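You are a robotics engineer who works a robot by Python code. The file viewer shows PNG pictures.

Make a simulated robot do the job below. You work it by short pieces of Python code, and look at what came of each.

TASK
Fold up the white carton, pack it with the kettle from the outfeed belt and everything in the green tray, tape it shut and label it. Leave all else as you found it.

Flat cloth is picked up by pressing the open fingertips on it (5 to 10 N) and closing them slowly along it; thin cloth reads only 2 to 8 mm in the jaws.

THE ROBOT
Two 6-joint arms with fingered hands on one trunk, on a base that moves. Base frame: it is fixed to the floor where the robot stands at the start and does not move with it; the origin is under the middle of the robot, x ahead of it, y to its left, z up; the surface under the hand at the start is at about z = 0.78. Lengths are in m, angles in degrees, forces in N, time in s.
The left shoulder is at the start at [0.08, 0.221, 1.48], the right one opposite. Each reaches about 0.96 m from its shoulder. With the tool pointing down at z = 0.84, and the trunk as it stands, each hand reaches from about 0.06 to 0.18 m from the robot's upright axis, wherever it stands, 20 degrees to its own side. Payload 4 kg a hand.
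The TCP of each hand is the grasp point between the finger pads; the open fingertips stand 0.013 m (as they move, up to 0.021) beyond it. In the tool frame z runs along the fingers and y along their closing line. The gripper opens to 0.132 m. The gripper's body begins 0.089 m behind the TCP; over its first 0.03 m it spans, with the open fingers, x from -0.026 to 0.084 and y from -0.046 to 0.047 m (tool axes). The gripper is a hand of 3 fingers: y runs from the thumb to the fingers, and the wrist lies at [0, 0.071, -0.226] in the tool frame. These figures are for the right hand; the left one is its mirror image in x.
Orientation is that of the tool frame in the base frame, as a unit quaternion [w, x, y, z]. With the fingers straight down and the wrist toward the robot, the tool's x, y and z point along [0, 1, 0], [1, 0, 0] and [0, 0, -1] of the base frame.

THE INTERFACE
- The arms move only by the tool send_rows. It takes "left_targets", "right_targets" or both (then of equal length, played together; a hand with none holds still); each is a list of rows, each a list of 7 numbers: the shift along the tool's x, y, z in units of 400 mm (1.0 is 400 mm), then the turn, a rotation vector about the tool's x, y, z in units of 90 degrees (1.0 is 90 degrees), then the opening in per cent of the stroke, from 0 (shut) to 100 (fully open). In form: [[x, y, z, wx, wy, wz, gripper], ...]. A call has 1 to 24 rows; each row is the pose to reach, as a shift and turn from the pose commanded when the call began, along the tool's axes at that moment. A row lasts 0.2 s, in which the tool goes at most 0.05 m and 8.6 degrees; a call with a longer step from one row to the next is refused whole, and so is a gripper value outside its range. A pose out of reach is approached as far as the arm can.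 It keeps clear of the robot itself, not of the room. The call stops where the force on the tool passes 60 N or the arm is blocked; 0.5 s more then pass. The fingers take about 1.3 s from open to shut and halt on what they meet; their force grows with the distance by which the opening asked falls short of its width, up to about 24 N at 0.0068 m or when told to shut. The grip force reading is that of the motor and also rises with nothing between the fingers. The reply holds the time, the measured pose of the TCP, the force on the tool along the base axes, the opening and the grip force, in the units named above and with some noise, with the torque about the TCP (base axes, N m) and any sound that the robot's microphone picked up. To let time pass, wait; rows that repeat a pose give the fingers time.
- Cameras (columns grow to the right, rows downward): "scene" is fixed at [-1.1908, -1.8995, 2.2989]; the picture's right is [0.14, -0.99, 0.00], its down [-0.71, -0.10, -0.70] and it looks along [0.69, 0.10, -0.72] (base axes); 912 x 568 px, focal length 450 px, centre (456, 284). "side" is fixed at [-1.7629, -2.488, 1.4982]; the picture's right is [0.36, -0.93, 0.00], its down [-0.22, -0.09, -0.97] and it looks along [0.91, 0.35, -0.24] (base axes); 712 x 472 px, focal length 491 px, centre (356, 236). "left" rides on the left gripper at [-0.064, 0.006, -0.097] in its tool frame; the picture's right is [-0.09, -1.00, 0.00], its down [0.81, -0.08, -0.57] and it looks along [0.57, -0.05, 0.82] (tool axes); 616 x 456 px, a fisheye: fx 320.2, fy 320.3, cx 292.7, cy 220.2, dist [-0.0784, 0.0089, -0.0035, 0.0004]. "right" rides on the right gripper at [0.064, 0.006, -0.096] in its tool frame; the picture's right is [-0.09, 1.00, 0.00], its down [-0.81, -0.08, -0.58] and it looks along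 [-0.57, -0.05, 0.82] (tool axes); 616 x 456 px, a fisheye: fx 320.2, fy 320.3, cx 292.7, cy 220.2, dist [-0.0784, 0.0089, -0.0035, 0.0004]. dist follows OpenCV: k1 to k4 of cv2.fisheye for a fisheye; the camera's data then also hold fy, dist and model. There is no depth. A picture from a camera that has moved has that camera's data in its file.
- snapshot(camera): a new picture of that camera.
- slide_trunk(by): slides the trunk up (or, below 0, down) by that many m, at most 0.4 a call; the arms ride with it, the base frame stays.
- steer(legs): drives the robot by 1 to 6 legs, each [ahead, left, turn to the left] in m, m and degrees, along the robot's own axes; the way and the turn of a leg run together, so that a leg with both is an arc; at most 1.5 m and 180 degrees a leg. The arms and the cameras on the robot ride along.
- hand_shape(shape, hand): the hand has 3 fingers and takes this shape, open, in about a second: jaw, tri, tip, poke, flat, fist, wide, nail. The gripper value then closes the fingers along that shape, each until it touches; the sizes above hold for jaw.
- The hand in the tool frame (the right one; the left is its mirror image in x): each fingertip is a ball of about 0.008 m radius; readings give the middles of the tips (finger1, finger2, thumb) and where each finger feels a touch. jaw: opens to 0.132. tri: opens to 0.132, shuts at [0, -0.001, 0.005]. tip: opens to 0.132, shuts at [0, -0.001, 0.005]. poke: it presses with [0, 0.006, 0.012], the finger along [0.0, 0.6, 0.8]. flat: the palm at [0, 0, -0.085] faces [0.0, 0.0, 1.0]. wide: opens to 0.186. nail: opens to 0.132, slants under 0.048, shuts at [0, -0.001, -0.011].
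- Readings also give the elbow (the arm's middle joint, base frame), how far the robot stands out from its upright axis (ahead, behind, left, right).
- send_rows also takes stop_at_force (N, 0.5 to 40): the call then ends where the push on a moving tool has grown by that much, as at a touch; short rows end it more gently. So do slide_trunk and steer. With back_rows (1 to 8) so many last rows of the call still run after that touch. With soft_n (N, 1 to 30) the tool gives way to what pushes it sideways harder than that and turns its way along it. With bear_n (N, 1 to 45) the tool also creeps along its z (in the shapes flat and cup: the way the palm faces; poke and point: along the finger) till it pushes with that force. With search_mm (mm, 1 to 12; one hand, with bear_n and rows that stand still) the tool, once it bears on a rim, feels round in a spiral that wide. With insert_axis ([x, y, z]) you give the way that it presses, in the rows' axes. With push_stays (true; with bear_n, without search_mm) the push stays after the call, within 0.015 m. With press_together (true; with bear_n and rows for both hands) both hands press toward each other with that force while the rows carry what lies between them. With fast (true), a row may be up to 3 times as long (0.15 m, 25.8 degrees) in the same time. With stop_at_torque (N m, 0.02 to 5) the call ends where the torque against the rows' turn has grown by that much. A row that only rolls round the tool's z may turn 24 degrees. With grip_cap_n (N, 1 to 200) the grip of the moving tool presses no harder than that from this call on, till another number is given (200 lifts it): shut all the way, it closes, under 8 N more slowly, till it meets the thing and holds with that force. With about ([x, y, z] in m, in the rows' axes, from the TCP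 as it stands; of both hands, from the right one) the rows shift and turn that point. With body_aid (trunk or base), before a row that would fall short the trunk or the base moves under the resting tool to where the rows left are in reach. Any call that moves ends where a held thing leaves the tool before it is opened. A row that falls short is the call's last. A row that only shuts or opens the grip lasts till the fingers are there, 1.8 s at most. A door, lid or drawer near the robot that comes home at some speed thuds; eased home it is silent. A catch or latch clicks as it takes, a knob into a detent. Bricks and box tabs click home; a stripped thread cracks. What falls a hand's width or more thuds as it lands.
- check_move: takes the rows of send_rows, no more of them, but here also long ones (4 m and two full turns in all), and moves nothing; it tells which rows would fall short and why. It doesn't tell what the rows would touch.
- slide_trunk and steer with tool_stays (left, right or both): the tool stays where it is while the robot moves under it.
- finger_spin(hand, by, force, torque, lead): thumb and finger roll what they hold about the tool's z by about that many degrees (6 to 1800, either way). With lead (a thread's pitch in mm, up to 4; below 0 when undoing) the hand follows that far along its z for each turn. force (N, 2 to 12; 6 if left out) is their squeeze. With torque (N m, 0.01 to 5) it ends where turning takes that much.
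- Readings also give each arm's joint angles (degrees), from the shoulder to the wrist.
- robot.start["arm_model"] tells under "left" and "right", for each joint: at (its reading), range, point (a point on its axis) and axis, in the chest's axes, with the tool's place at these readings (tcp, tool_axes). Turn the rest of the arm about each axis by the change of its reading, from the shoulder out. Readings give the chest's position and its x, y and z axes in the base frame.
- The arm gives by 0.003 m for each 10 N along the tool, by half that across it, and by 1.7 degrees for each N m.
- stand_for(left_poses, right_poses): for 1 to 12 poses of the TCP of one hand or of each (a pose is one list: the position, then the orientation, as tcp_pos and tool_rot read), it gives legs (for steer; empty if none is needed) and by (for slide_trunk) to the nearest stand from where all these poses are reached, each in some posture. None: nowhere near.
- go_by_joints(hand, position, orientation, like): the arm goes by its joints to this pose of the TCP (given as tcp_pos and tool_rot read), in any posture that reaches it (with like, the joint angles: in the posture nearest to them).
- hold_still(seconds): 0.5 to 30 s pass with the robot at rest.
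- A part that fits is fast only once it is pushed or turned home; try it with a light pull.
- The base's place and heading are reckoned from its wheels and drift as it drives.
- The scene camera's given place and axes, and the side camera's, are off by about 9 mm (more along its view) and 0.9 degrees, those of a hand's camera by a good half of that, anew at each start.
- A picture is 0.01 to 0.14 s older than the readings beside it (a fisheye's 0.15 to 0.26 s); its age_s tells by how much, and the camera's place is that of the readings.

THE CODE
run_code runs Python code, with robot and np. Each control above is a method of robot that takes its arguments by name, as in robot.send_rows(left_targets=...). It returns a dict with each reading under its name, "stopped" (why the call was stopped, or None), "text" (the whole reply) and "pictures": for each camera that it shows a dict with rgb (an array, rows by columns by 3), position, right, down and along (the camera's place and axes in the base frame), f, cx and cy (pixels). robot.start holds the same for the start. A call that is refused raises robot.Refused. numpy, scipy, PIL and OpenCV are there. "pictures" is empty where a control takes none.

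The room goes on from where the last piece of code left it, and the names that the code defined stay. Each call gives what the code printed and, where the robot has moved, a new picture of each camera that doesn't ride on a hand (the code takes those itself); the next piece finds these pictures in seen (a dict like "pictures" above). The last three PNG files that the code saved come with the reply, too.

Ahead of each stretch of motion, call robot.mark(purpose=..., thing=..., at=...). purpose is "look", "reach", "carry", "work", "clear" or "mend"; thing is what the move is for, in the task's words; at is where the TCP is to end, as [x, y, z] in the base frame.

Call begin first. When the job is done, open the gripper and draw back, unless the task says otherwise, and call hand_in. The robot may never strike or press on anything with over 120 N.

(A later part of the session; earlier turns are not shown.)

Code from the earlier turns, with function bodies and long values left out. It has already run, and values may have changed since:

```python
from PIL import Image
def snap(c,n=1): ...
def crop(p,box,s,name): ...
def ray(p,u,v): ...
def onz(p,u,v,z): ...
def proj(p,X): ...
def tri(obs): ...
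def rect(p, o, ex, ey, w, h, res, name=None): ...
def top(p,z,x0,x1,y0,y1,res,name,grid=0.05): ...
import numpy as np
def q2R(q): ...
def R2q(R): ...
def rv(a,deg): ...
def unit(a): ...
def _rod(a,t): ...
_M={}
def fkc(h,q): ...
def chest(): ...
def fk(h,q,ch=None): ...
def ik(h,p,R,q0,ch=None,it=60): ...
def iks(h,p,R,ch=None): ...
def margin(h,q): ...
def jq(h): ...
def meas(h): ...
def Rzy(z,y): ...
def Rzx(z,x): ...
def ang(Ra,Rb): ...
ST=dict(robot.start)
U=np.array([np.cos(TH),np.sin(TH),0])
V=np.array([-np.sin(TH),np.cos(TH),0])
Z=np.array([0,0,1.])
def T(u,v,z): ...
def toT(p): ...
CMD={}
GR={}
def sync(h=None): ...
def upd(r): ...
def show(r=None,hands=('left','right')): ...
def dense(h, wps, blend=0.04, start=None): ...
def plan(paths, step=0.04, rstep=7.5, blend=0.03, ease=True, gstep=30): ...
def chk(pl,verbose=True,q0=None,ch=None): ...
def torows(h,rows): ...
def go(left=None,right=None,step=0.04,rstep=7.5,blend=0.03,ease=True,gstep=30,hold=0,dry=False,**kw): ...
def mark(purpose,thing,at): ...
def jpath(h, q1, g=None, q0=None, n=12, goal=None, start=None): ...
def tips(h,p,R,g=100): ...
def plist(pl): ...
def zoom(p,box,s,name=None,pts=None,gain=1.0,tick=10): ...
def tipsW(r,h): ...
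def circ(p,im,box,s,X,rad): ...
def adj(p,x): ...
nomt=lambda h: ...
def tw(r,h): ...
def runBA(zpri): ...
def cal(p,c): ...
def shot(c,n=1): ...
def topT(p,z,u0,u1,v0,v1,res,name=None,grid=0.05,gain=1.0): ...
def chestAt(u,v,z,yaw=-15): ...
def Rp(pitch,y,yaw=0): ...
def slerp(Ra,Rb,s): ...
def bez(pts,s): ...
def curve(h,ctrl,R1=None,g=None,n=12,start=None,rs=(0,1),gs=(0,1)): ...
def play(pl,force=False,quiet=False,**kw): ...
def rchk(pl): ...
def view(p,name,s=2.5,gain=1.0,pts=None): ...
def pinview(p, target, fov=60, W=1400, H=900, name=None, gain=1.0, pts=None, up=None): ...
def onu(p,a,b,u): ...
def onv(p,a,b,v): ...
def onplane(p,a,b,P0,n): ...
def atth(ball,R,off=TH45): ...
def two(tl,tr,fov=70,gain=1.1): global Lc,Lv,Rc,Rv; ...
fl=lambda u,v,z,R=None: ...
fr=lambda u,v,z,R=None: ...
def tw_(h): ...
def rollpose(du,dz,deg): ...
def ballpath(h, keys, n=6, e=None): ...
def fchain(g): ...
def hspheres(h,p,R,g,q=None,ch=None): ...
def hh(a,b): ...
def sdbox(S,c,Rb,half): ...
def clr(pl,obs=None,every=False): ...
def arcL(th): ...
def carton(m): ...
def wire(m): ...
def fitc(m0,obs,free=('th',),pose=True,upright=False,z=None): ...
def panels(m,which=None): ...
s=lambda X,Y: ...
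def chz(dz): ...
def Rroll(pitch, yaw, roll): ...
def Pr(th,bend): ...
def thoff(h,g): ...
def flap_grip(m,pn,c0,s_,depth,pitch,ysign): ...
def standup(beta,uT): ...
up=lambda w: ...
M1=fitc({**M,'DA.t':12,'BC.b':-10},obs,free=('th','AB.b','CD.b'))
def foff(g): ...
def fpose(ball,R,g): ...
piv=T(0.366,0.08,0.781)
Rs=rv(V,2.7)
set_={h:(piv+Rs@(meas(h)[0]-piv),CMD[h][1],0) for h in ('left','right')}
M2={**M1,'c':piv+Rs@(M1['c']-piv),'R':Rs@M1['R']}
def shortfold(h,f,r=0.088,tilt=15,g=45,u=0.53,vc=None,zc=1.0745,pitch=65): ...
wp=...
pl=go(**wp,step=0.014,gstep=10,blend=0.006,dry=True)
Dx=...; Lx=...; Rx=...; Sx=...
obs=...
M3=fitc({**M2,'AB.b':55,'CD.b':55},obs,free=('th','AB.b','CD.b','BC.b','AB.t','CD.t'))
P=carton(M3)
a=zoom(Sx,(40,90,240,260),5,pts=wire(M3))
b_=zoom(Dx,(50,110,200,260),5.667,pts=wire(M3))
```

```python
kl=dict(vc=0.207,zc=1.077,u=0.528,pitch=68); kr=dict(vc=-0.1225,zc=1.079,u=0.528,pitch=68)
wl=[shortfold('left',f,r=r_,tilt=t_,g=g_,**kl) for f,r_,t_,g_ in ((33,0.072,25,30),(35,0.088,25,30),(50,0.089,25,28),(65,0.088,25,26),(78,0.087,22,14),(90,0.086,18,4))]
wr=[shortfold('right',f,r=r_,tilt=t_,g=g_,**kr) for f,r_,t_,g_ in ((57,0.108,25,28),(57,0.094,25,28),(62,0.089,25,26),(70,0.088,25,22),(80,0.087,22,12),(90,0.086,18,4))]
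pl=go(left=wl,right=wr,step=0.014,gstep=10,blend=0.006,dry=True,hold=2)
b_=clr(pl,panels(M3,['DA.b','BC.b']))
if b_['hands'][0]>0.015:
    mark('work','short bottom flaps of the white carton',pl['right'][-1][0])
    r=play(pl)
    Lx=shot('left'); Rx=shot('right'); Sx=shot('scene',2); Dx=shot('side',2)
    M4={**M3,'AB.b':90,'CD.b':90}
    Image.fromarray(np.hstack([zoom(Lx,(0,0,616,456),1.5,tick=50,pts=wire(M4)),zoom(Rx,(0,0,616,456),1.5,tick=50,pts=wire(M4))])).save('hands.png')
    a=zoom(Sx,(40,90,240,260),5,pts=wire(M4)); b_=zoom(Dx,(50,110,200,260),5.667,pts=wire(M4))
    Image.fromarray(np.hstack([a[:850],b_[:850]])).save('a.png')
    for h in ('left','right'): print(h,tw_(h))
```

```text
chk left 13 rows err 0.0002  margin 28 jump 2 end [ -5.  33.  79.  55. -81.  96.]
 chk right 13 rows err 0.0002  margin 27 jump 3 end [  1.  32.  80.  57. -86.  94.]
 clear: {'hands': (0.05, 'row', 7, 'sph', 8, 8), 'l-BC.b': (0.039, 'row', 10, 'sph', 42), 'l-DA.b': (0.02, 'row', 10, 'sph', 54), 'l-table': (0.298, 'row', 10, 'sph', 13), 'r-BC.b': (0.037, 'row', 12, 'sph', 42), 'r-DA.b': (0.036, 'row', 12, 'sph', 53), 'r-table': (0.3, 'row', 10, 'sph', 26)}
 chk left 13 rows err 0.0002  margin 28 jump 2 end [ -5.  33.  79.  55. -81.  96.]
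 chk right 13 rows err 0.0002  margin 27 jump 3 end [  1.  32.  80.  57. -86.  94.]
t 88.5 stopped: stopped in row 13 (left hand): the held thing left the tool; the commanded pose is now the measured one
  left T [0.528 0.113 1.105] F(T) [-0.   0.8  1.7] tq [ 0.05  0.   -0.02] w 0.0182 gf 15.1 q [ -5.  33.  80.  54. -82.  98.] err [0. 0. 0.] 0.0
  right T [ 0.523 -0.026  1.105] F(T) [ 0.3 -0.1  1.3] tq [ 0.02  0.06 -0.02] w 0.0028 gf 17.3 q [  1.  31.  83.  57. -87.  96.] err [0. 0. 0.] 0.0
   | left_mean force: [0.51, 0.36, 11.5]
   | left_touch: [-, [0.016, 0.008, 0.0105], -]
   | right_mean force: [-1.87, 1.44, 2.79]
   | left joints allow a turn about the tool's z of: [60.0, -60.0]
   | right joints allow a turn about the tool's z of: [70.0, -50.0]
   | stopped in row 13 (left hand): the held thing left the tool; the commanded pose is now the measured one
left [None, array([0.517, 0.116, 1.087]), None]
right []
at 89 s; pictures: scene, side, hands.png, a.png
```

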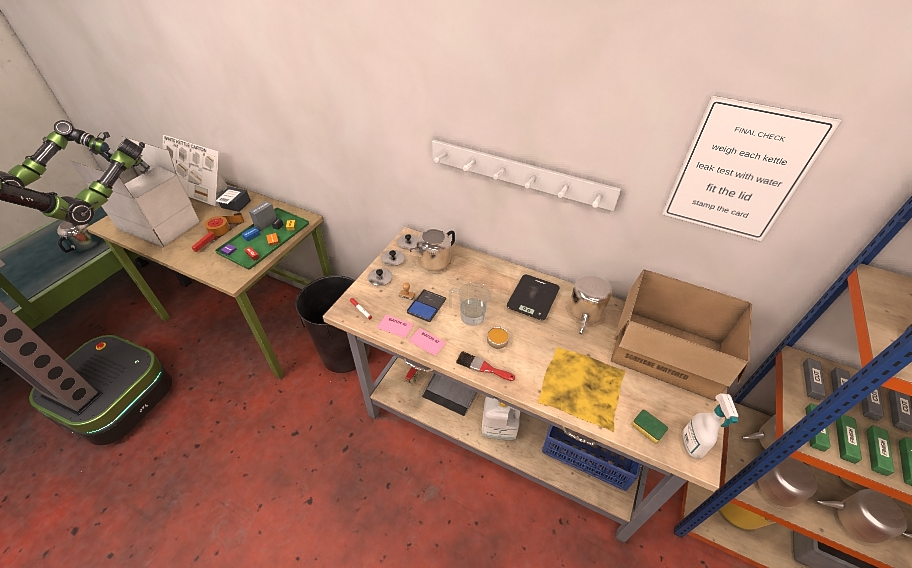

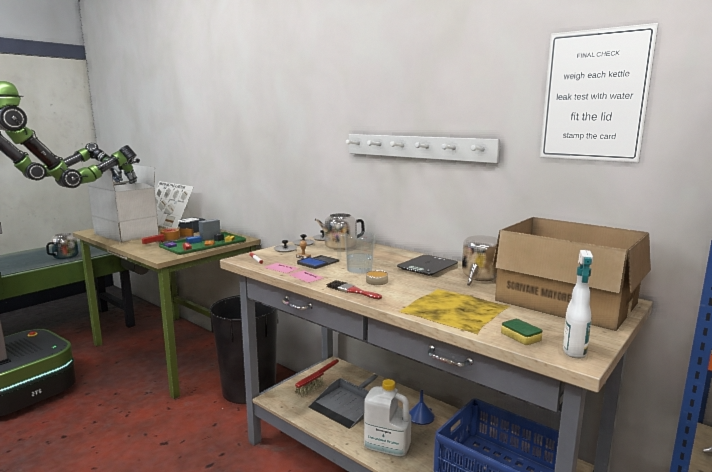

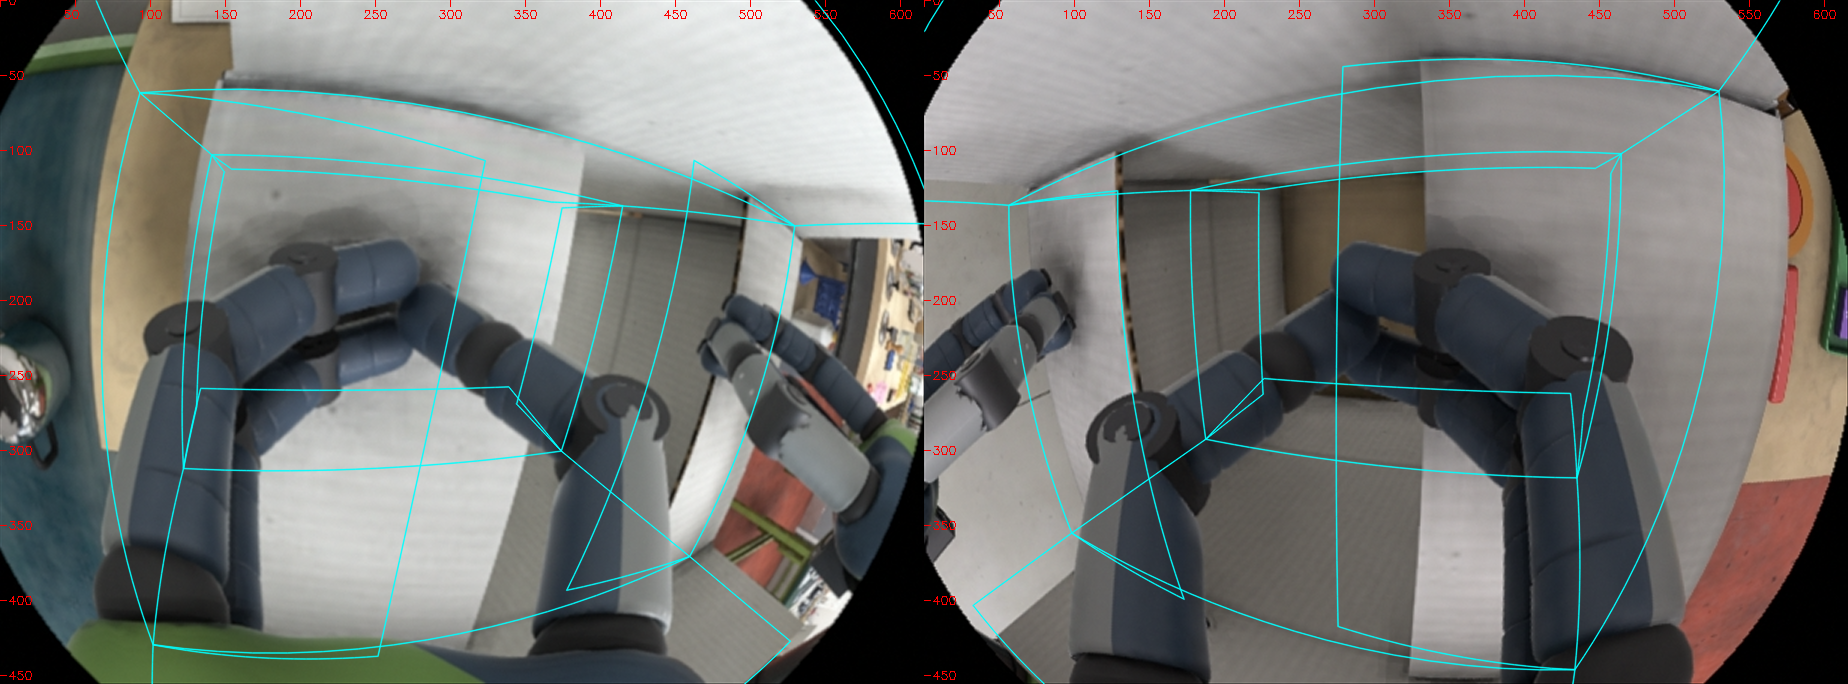

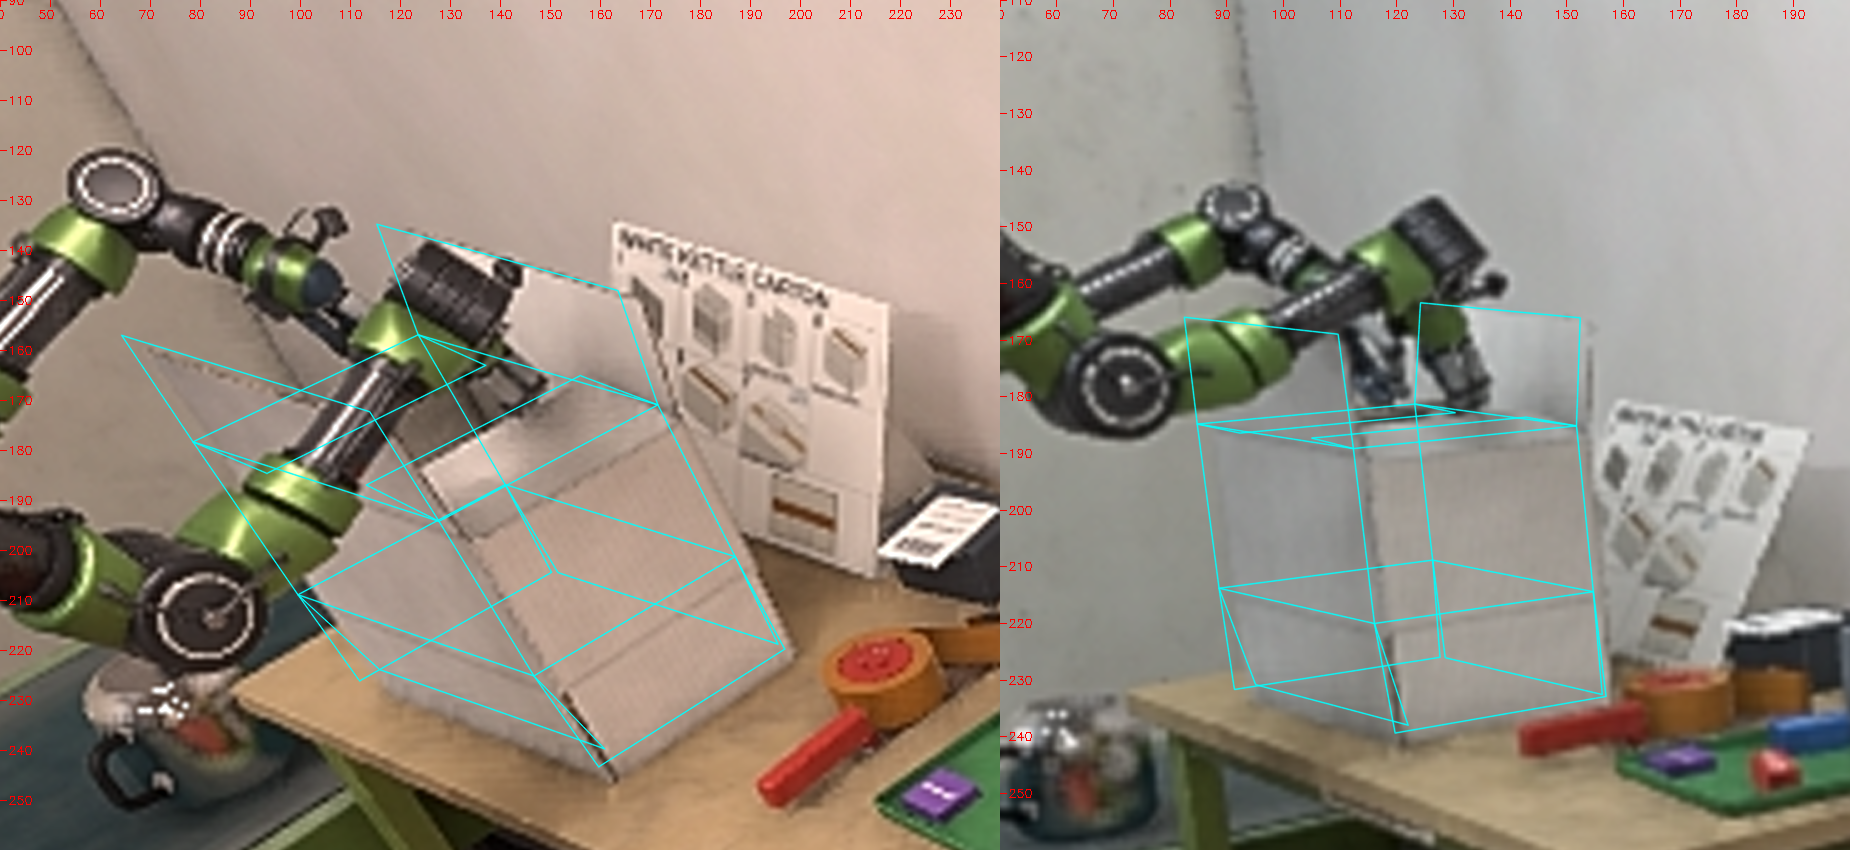

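```python
obs=[(Lx,'B.b',147,52),(Lx,'AB.b.B',390,100),(Lx,'CD.b.C',498,131),(Lx,'C.t',428,142),(Lx,'CD.t.C',385,139),(Lx,'CD.b.D',442,365),(Lx,'C.b',538,160),
(Rx,'CD.b.C',331,40),(Rx,'C.b',568,72),(Rx,'CD.b.D',325,452),(Rx,'AB.b.B',128,101),(Rx,'B.b',70,124),(Rx,'B.t',192,120),(Rx,'AB.t.B',236,121),
(Sx,'CD.t.C',198.5,220.5),(Sx,'CD.t.D',163,246),(Sx,'D.b',133,198),(Sx,'C.b',175,174),(Dx,'D.b',115.5,191),(Dx,'CD.t.D',121,241.5)]
M4=fitc({**M3,'AB.b':80,'CD.b':80},obs,free=('th','AB.b','CD.b','AB.t','CD.t'))
P=carton(M4); print({k_:toT(P[k_]).round(3) for k_ in P})
a=zoom(Sx,(40,90,240,260),5,pts=wire(M4)); b_=zoom(Dx,(50,110,200,260),5.667,pts=wire(M4))
Image.fromarray(np.hstack([a[:850],b_[:850]])).save('a.png')
view(Lx,'l.png',2.2,pts=wire(M4)); view(Rx,'r.png',2.2,pts=wire(M4))
for h in ('left','right'): print(h,tw_(h),[toT(x).round(3) for x in tipsW(ST,h)],GR[h])
```

```text
fit c [0.474 0.016 0.987] e1 [ 0.032  0.999 -0.005] a [ 0.007 -0.005 -1.   ] {'th': np.float64(88.1), 'AB.b': np.float64(78.6), 'CD.b': np.float64(80.6), 'AB.t': np.float64(-2.4), 'CD.t': np.float64(0.3)} res [ 0.2  1.   0.7  0.7  2.4 11.1  0.8  0.8  1.1  0.5  0.4  0.5  0.5  0.5  0.8  0.9  0.7  1.2  0.7  1.4]
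{'A.b': array([0.364, 0.188, 1.075]), 'B.b': array([0.593, 0.173, 1.077]), 'C.b': array([ 0.582, -0.156,  1.078]), 'D.b': array([ 0.354, -0.141,  1.077]), 'AB.b.A': array([0.36 , 0.076, 1.098]), 'AB.b.B': array([0.582, 0.062, 1.1  ]), 'BC.b.B': array([0.61 , 0.17 , 1.189]), 'BC.b.C': array([ 0.6  , -0.153,  1.191]), 'CD.b.C': array([ 0.587, -0.043,  1.097]), 'CD.b.D': array([ 0.364, -0.029,  1.095]), 'DA.b.D': array([ 0.353, -0.137,  1.191]), 'DA.b.A': array([0.363, 0.186, 1.189]), 'A.t': array([0.366, 0.187, 0.896]), 'B.t': array([0.594, 0.172, 0.898]), 'C.t': array([ 0.583, -0.157,  0.899]), 'D.t': array([ 0.355, -0.142,  0.898]), 'AB.t.A': array([0.37 , 0.191, 0.782]), 'AB.t.B': array([0.592, 0.176, 0.784]), 'BC.t.B': array([0.595, 0.168, 0.784]), 'BC.t.C': array([ 0.584, -0.154,  0.785]), 'CD.t.C': array([ 0.581, -0.157,  0.785]), 'CD.t.D': array([ 0.359, -0.142,  0.784]), 'DA.t.D': array([ 0.379, -0.14 ,  0.786]), 'DA.t.A': array([0.39 , 0.183, 0.785])}
left [None, array([0.517, 0.116, 1.087]), None] [array([0.54 , 0.125, 1.104]), array([0.517, 0.12 , 1.096]), array([0.528, 0.107, 1.107])] 4.0
right [] [array([ 0.536, -0.03 ,  1.105]), array([ 0.513, -0.028,  1.098]), array([ 0.523, -0.023,  1.106])] 4.0
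at 89 s; pictures: a.png, l.png, r.png
```

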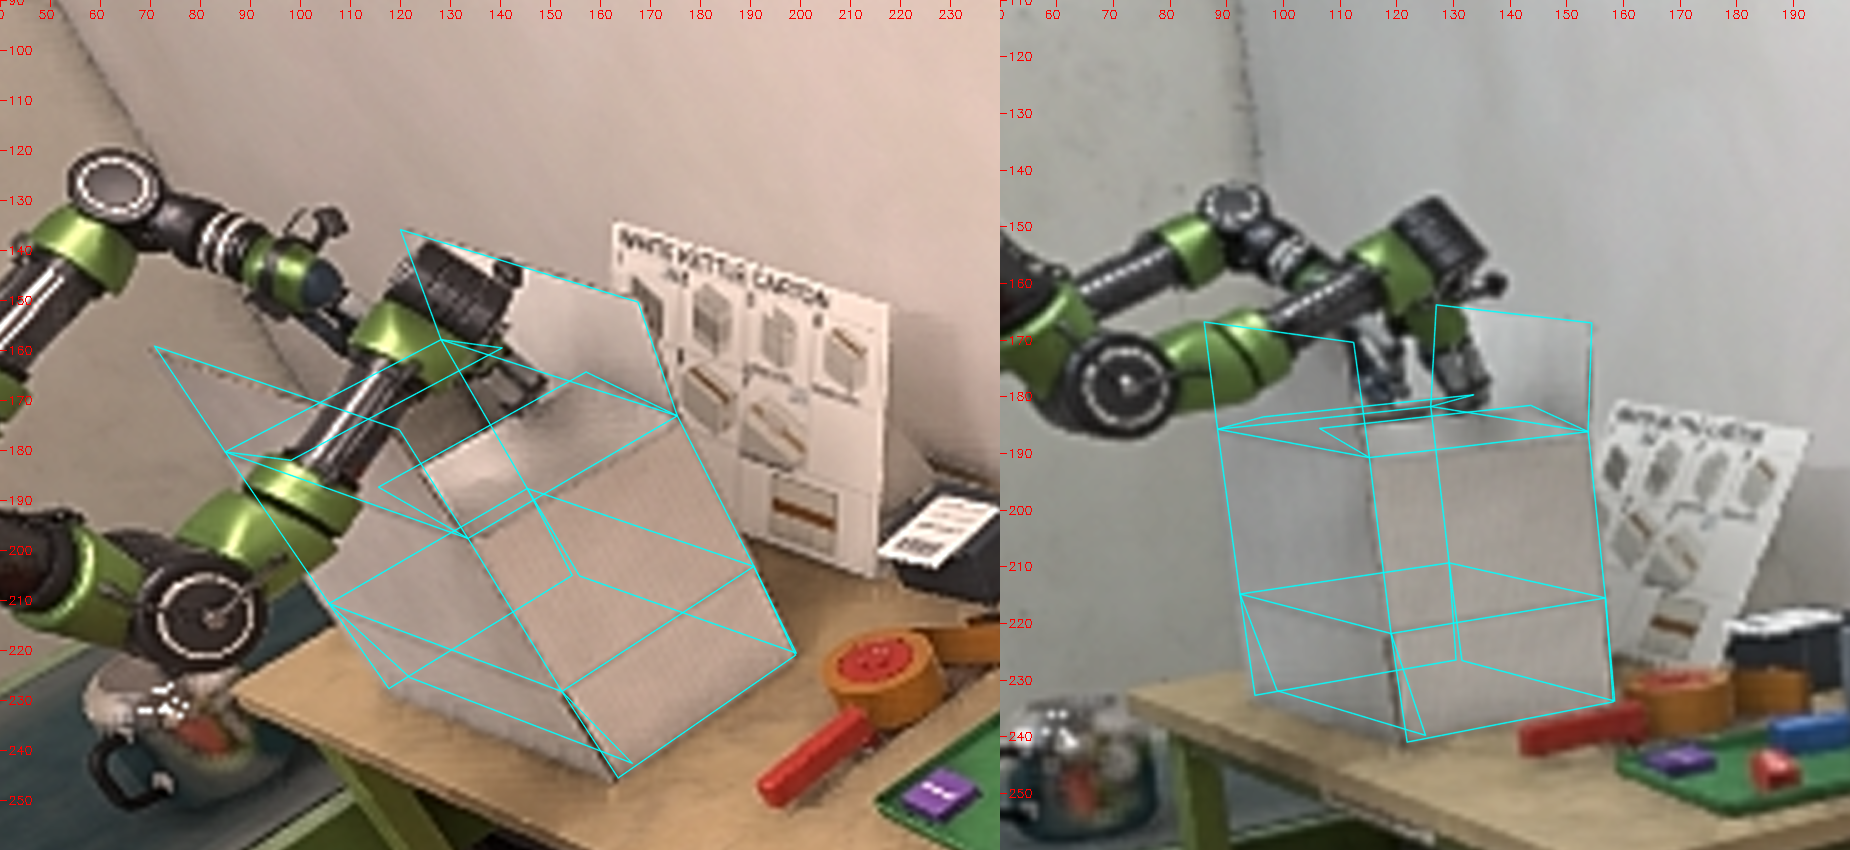

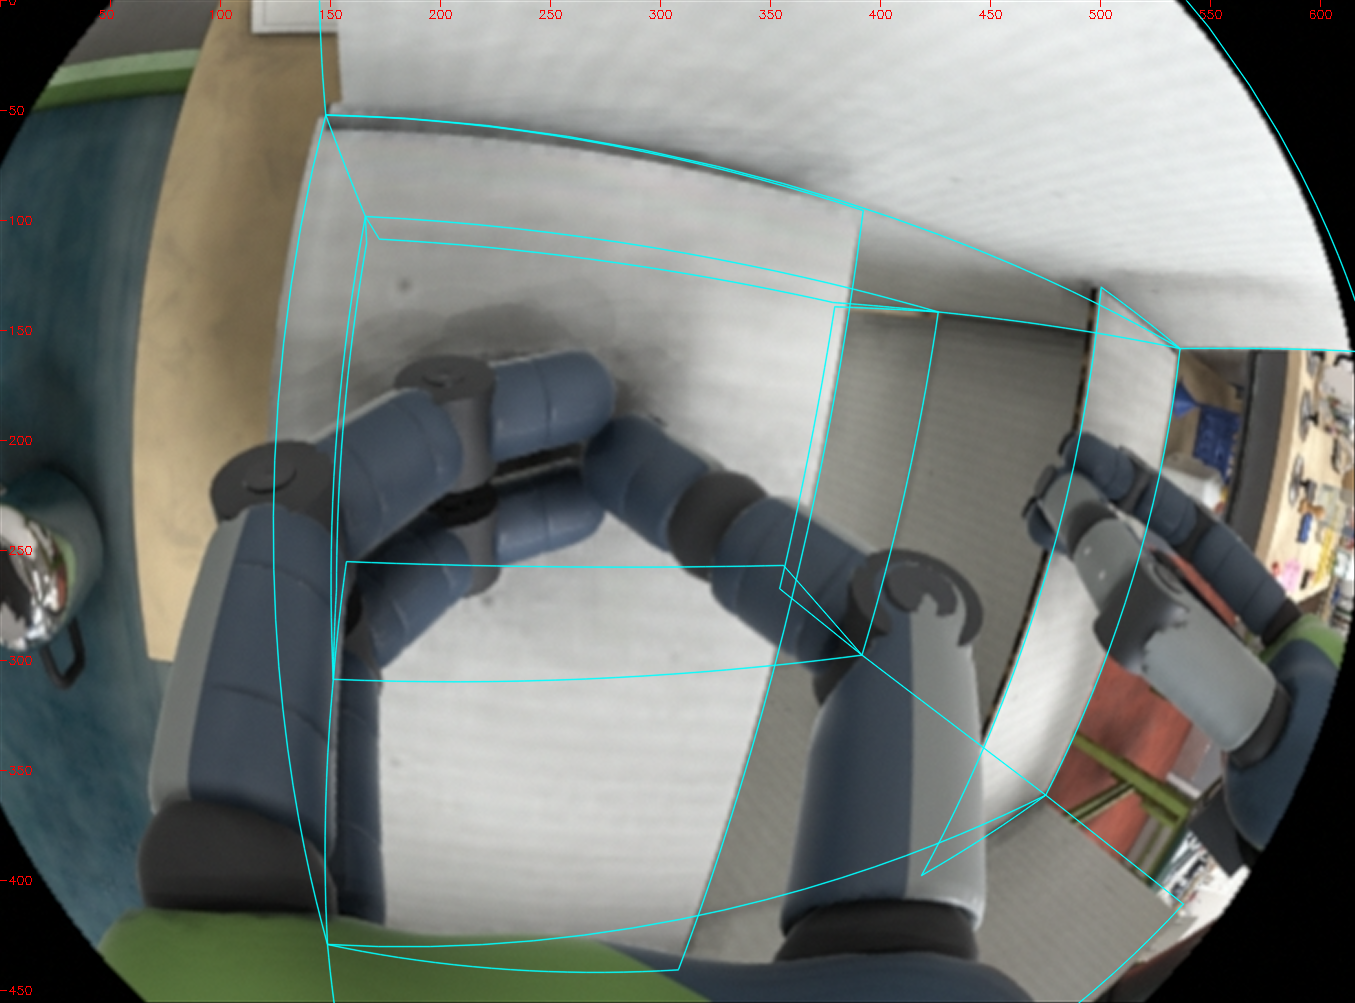

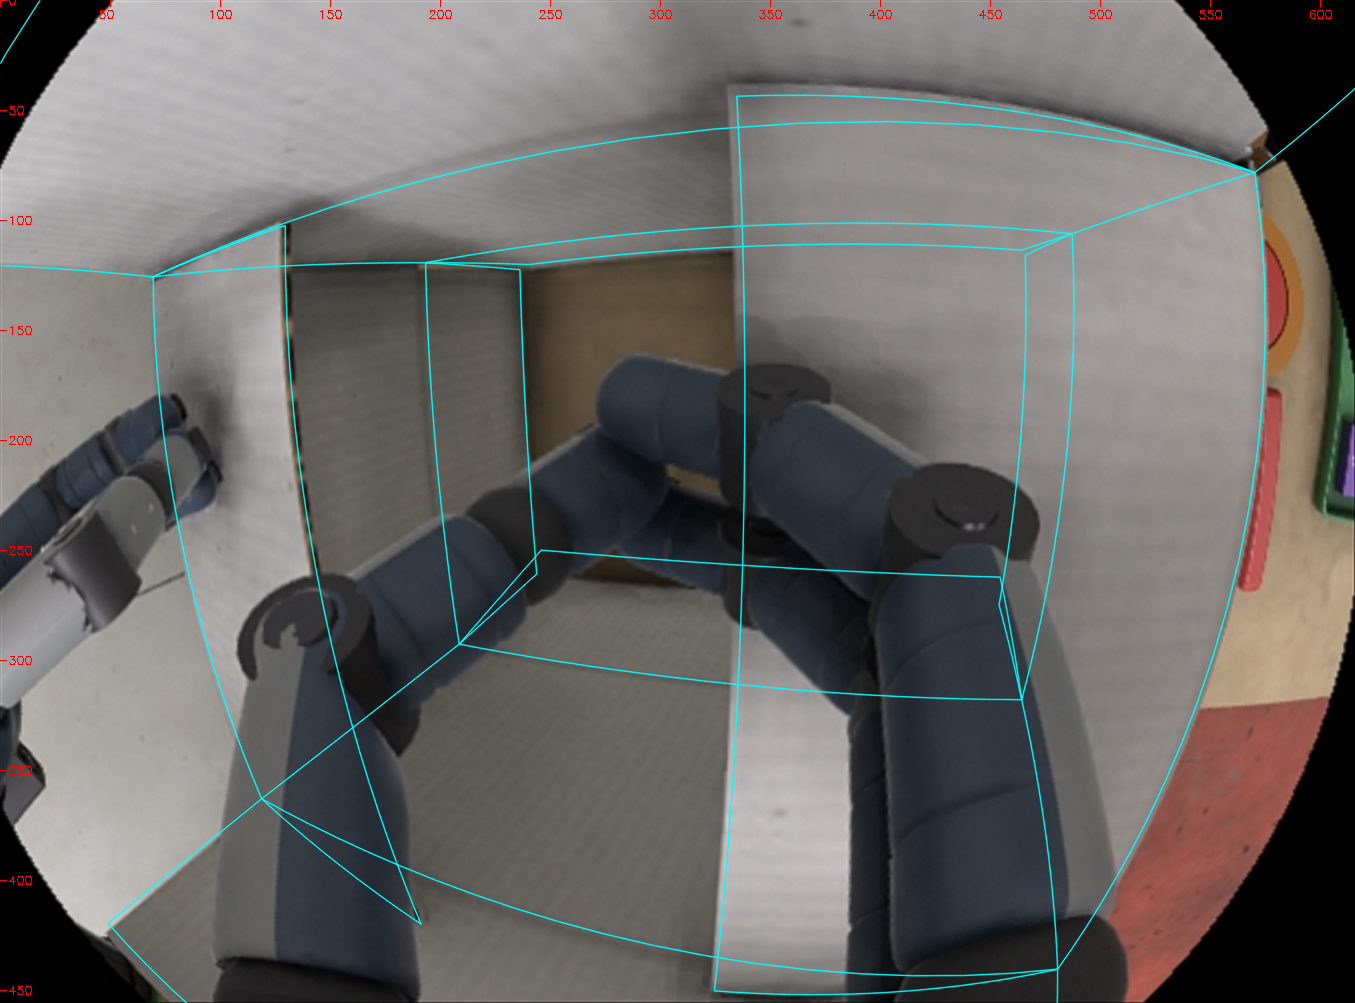

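```python
kl=dict(vc=0.177,zc=1.076,u=0.525,pitch=72,g=0); kr=dict(vc=-0.152,zc=1.077,u=0.525,pitch=72,g=0)
pL,pR=CMD['left'][0],CMD['right'][0]
wl=[(pL+0.008*Z-0.006*V,None,0),shortfold('left',75,r=0.092,tilt=14,**kl)]
wr=[(pR+0.012*Z-0.008*V,None,0),shortfold('right',75,r=0.092,tilt=14,**kr)]
pl=go(left=wl,right=wr,step=0.02,blend=0.004,dry=True); clr(pl,panels(M4,['DA.b','BC.b','CD.b']))
mark('work','short bottom flaps of the white carton',shortfold('right',112,r=0.092,tilt=8,**kr)[0])
r=play(pl,quiet=True)
if not r['bad']:
    wl=[shortfold('left',f,r=0.092,tilt=t_,**kl) for f,t_ in ((85,12),(95,10),(103,9))]
    wr=[shortfold('right',f,r=0.092,tilt=t_,**kr) for f,t_ in ((85,12),(95,10),(103,9))]
    pl=go(left=wl,right=wr,step=0.012,blend=0.003,dry=True,hold=2); clr(pl,panels(M4,['DA.b','BC.b']))
    r=play(pl,stop_at_force=16)
def look(m,n=1,fixed=True):
    global Lx,Rx,Sx,Dx
    Lx=shot('left',n); Rx=shot('right',n); Sx=shot('scene',2); Dx=shot('side',2)
    w_=wire(m) if m is not None else None
    Image.fromarray(np.hstack([zoom(Lx,(0,0,616,456),1.5,tick=50,pts=w_),zoom(Rx,(0,0,616,456),1.5,tick=50,pts=w_)])).save('hands.png')
    if fixed:
        a=zoom(Sx,(60,100,260,270),5,pts=w_); b_=zoom(Dx,(60,110,210,260),5.667,pts=w_)
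        Image.fromarray(np.hstack([a[:850],b_[:850]])).save('a.png')
look({**M4,'AB.b':100,'CD.b':100})
for h in ('left','right'): print(h,tw_(h))
```

```text
chk left 4 rows err 0.0001  margin 30 jump 3 end [ -9.  37.  78.  49. -85. 103.]
 chk right 4 rows err 0.0001  margin 21 jump 3 end [  3.  36.  80.  54. -94.  98.]
 clear: {'hands': (0.058, 'row', 0, 'sph', 8, 8), 'l-BC.b': (0.043, 'row', 0, 'sph', 42), 'l-CD.b': (0.1, 'row', 3, 'sph', 8), 'l-DA.b': (0.045, 'row', 2, 'sph', 53), 'l-table': (0.308, 'row', 0, 'sph', 13), 'r-BC.b': (0.042, 'row', 3, 'sph', 42), 'r-CD.b': (-0.006, 'row', 0, 'sph', 26), 'r-DA.b': (0.021, 'row', 0, 'sph', 53), 'r-table': (0.31, 'row', 0, 'sph', 26)}
 chk left 8 rows err 0.0002  margin 30 jump 2 end [-11.  36.  73.  44. -81. 100.]
 chk right 8 rows err 0.0002  margin 22 jump 2 end [  1.  34.  77.  49. -90.  94.]
 clear: {'hands': (0.037, 'row', 7, 'sph', 8, 8), 'l-BC.b': (0.031, 'row', 7, 'sph', 42), 'l-DA.b': (0.018, 'row', 5, 'sph', 53), 'l-table': (0.276, 'row', 5, 'sph', 13), 'r-BC.b': (0.025, 'row', 7, 'sph', 42), 'r-DA.b': (0.011, 'row', 5, 'sph', 53), 'r-table': (0.277, 'row', 5, 'sph', 26)}
 chk left 8 rows err 0.0002  margin 30 jump 2 end [-11.  36.  73.  44. -81. 100.]
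 chk right 8 rows err 0.0002  margin 22 jump 2 end [  1.  34.  77.  49. -90.  94.]
t 92.9 stopped: None
  left T [0.524 0.077 1.076] F(T) [-0.1  1.   3.7] tq [0.   0.02 0.  ] w 0.0 gf 23.7 q [-11.  35.  75.  44. -82. 100.] err [ 0.8 -0.2  2.2] 0.2
  right T [ 0.524 -0.052  1.077] F(T) [-1.5  0.8  3. ] tq [ 0.    0.07 -0.03] w 0.0 gf 24.0 q [  1.  33.  79.  49. -91.  95.] err [ 0.7 -0.   1.7] 0.2
   | left_mean force: [0.76, 0.55, 3.35]
   | right_mean force: [-0.48, 1.52, 2.56]
   | left joints allow a turn about the tool's z of: [70.0, -60.0]
   | right joints allow a turn about the tool's z of: [70.0, -40.0]
left []
right []
at 93 s; pictures: scene, side, hands.png, a.png
```

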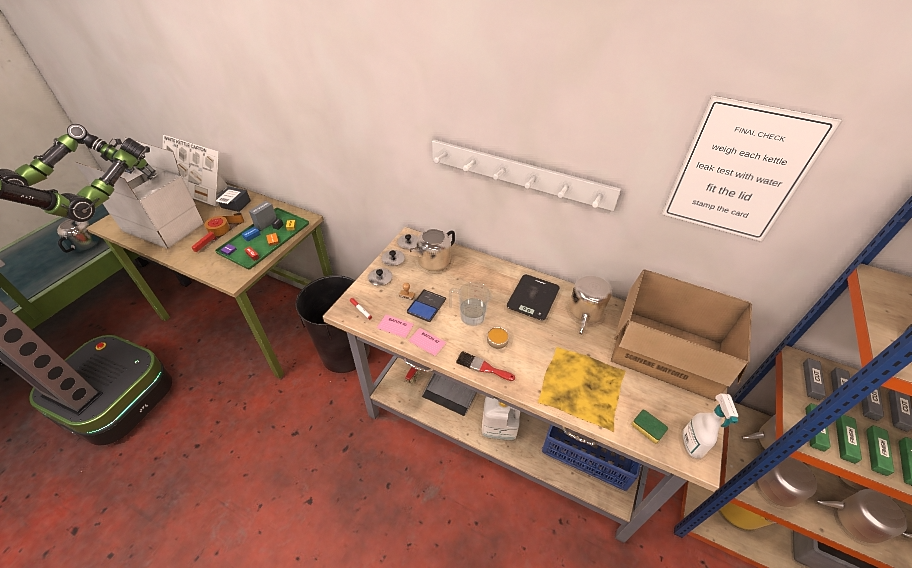

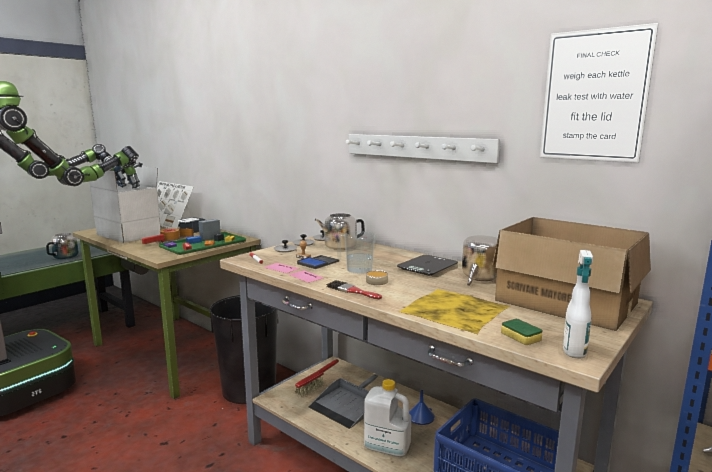

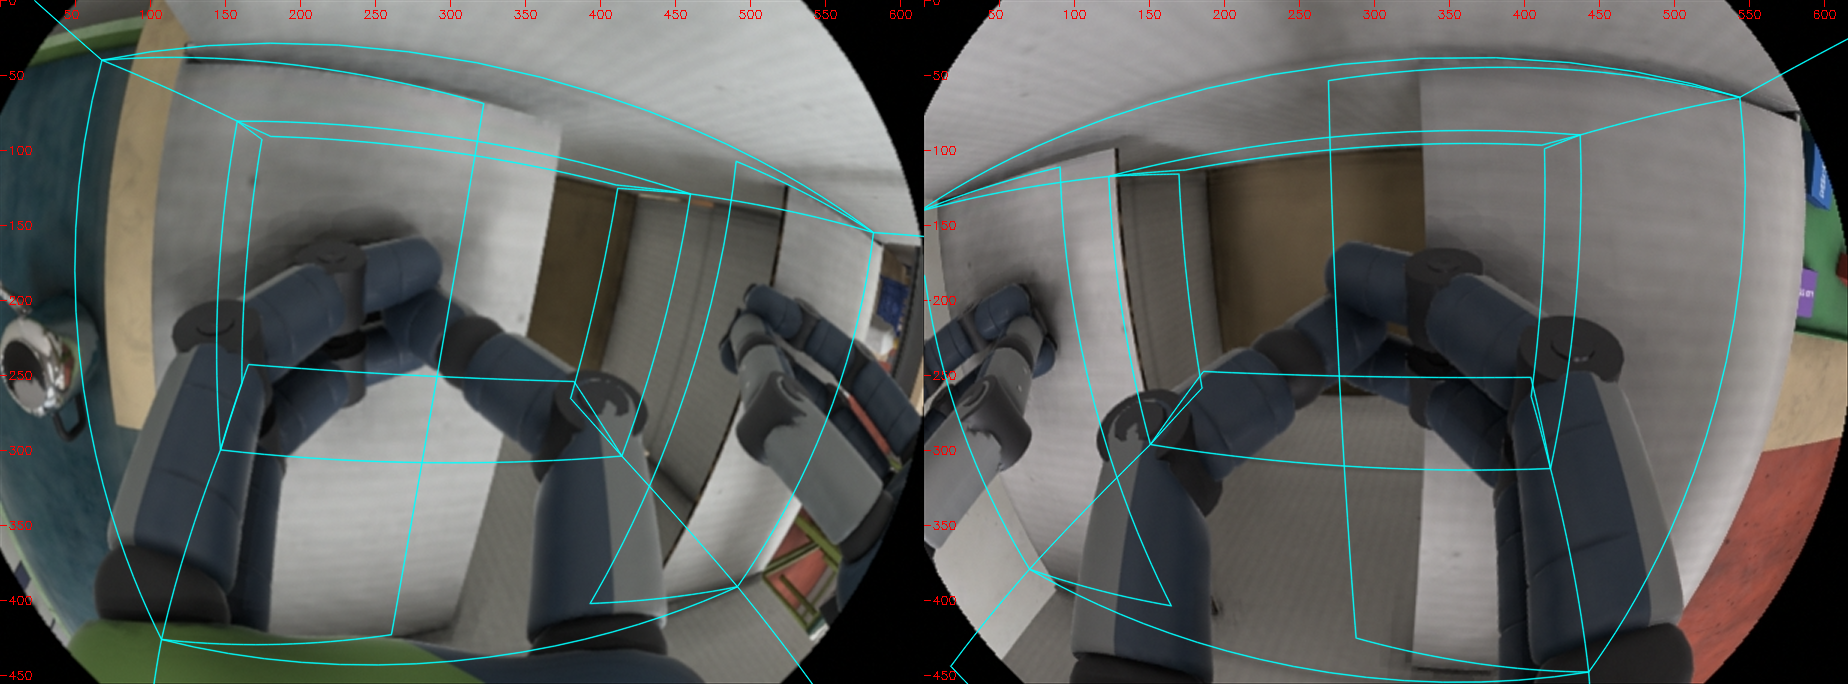

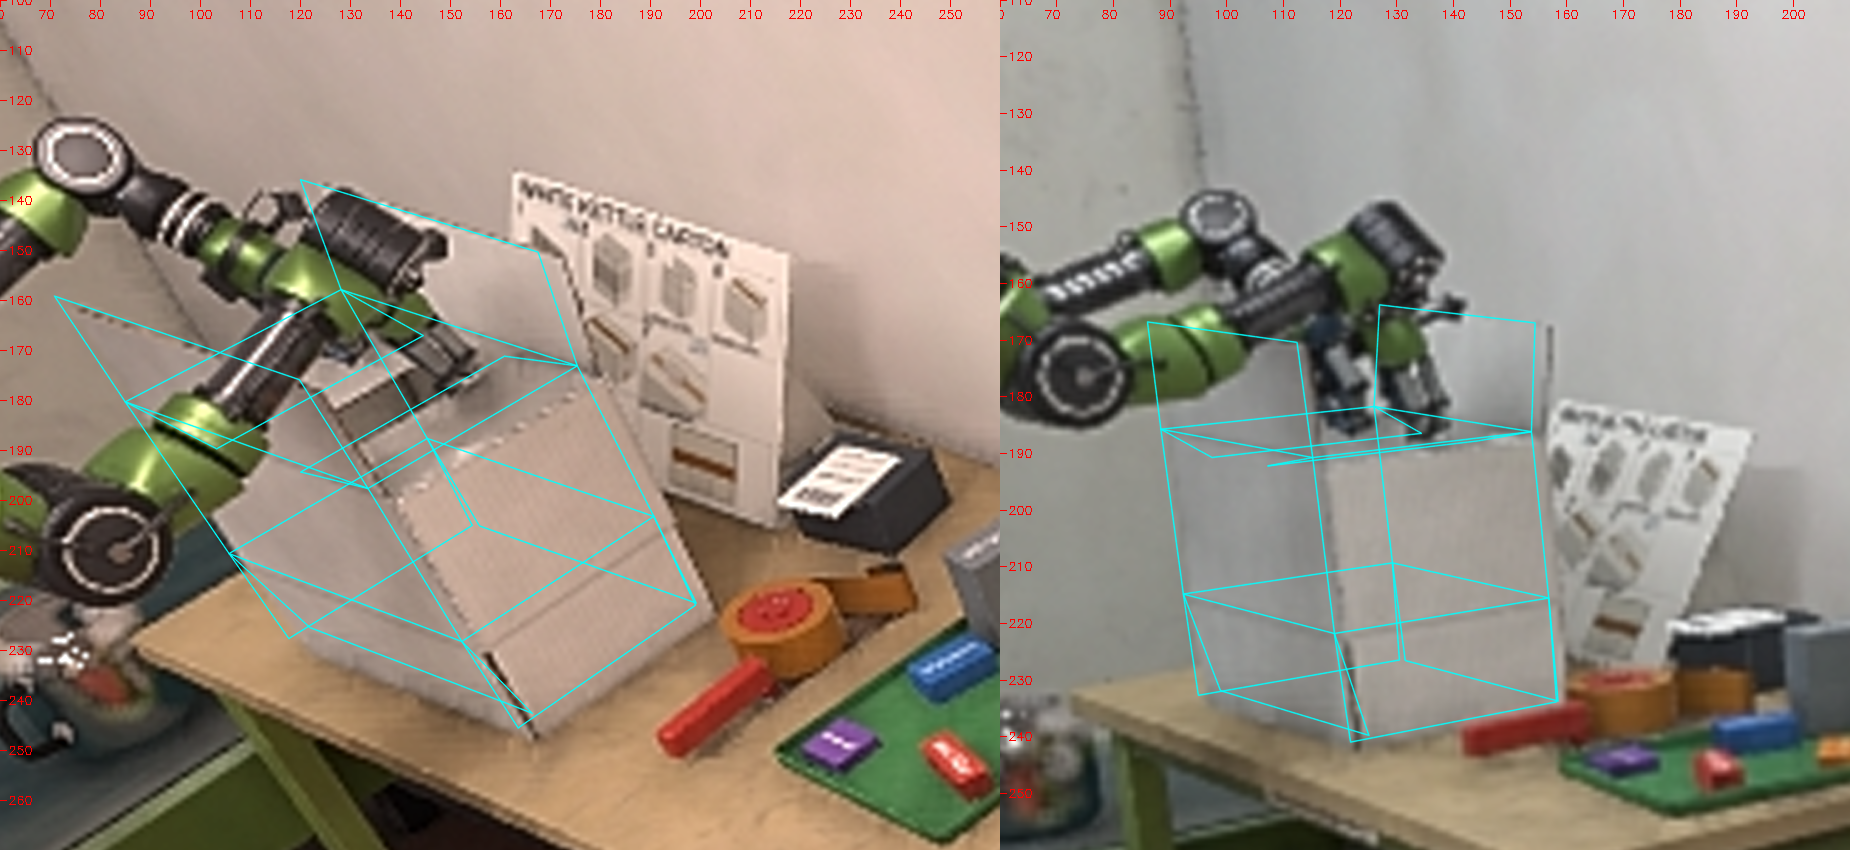

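```python
obs=[(Lx,'B.b',123,36),(Lx,'AB.b.B',374,85),(Lx,'CD.b.C',524,124),(Lx,'C.t',474,137),(Lx,'CD.t.C',424,130),(Lx,'C.b',589,163),(Lx,'AB.b.A',300,418),
(Rx,'CD.b.C',331,56),(Rx,'C.b',582,79),(Rx,'CD.b.D',325,444),(Rx,'AB.b.B',128,99),(Rx,'B.b',8,137),(Rx,'AB.t.B',188,113),
(Sx,'CD.t.C',202.5,223),(Sx,'CD.t.D',167,248),(Sx,'D.b',138,200),(Sx,'C.b',180,176),(Dx,'D.b',118,192.5),(Dx,'CD.t.D',123,243)]
M5=fitc({**M4,'AB.b':100,'CD.b':100,'c':M4['c']-0.028*V},obs,free=('th','AB.b','CD.b'))
P=carton(M5); print({k_:toT(P[k_]).round(3) for k_ in P if '.b' in k_})
view(Lx,'l.png',2.2,pts=wire(M5)); view(Rx,'r.png',2.2,pts=wire(M5))
for h in ('left','right'): print(h,tw_(h),[toT(x).round(3) for x in tipsW(ST,h)],GR[h])
print(_M['right']['pt'],_M['right']['lo'],_M['right']['hi']); print([l for l in ST['text'].split('\n') if 'stands out' in l or 'chest' in l])
```

```text
fit c [ 0.471 -0.013  0.985] e1 [ 0.034  0.999 -0.   ] a [ 0.005 -0.    -1.   ] {'th': np.float64(88.8), 'AB.b': np.float64(100.7), 'CD.b': np.float64(93.0)} res [0.1 0.4 0.5 0.6 0.3 0.4 0.  0.9 1.3 0.5 0.4 0.7 1.  0.2 0.5 0.1 0.9 1.2 1.5]
{'A.b': array([0.362, 0.158, 1.074]), 'B.b': array([0.59 , 0.145, 1.075]), 'C.b': array([ 0.579, -0.184,  1.075]), 'D.b': array([ 0.35 , -0.171,  1.074]), 'AB.b.A': array([0.359, 0.046, 1.052]), 'AB.b.B': array([0.581, 0.034, 1.054]), 'BC.b.B': array([0.608, 0.142, 1.187]), 'BC.b.C': array([ 0.597, -0.181,  1.187]), 'CD.b.C': array([ 0.582, -0.07 ,  1.069]), 'CD.b.D': array([ 0.36 , -0.057,  1.068]), 'DA.b.D': array([ 0.35 , -0.168,  1.188]), 'DA.b.A': array([0.361, 0.155, 1.188])}
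left [] [array([0.537, 0.079, 1.077]), array([0.514, 0.077, 1.07 ]), array([0.525, 0.078, 1.076])] 0.0
right [] [array([ 0.536, -0.055,  1.077]), array([ 0.514, -0.052,  1.069]), array([ 0.524, -0.051,  1.076])] 0.0
[[ 0.074 -0.221  0.104]
 [ 0.075 -0.221  0.   ]
 [ 0.352 -0.208 -0.254]
 [ 0.45  -0.204 -0.317]
 [ 0.675 -0.193 -0.371]
 [ 0.631 -0.193 -0.425]] [-107.  -66.    2. -164. -115. -172.] [107. 124. 147. 164. 115. 172.]
['stands out: [0.77, 0.29, 0.305, 0.294]', 'chest position: [-0.1707, 0.1179, 1.4797]', 'chest axes: [[0.9674, -0.2531, -0.0028], [0.2531, 0.9674, 0.0001], [0.0027, -0.0008, 1.0]]']
at 93 s; pictures: l.png, r.png
```

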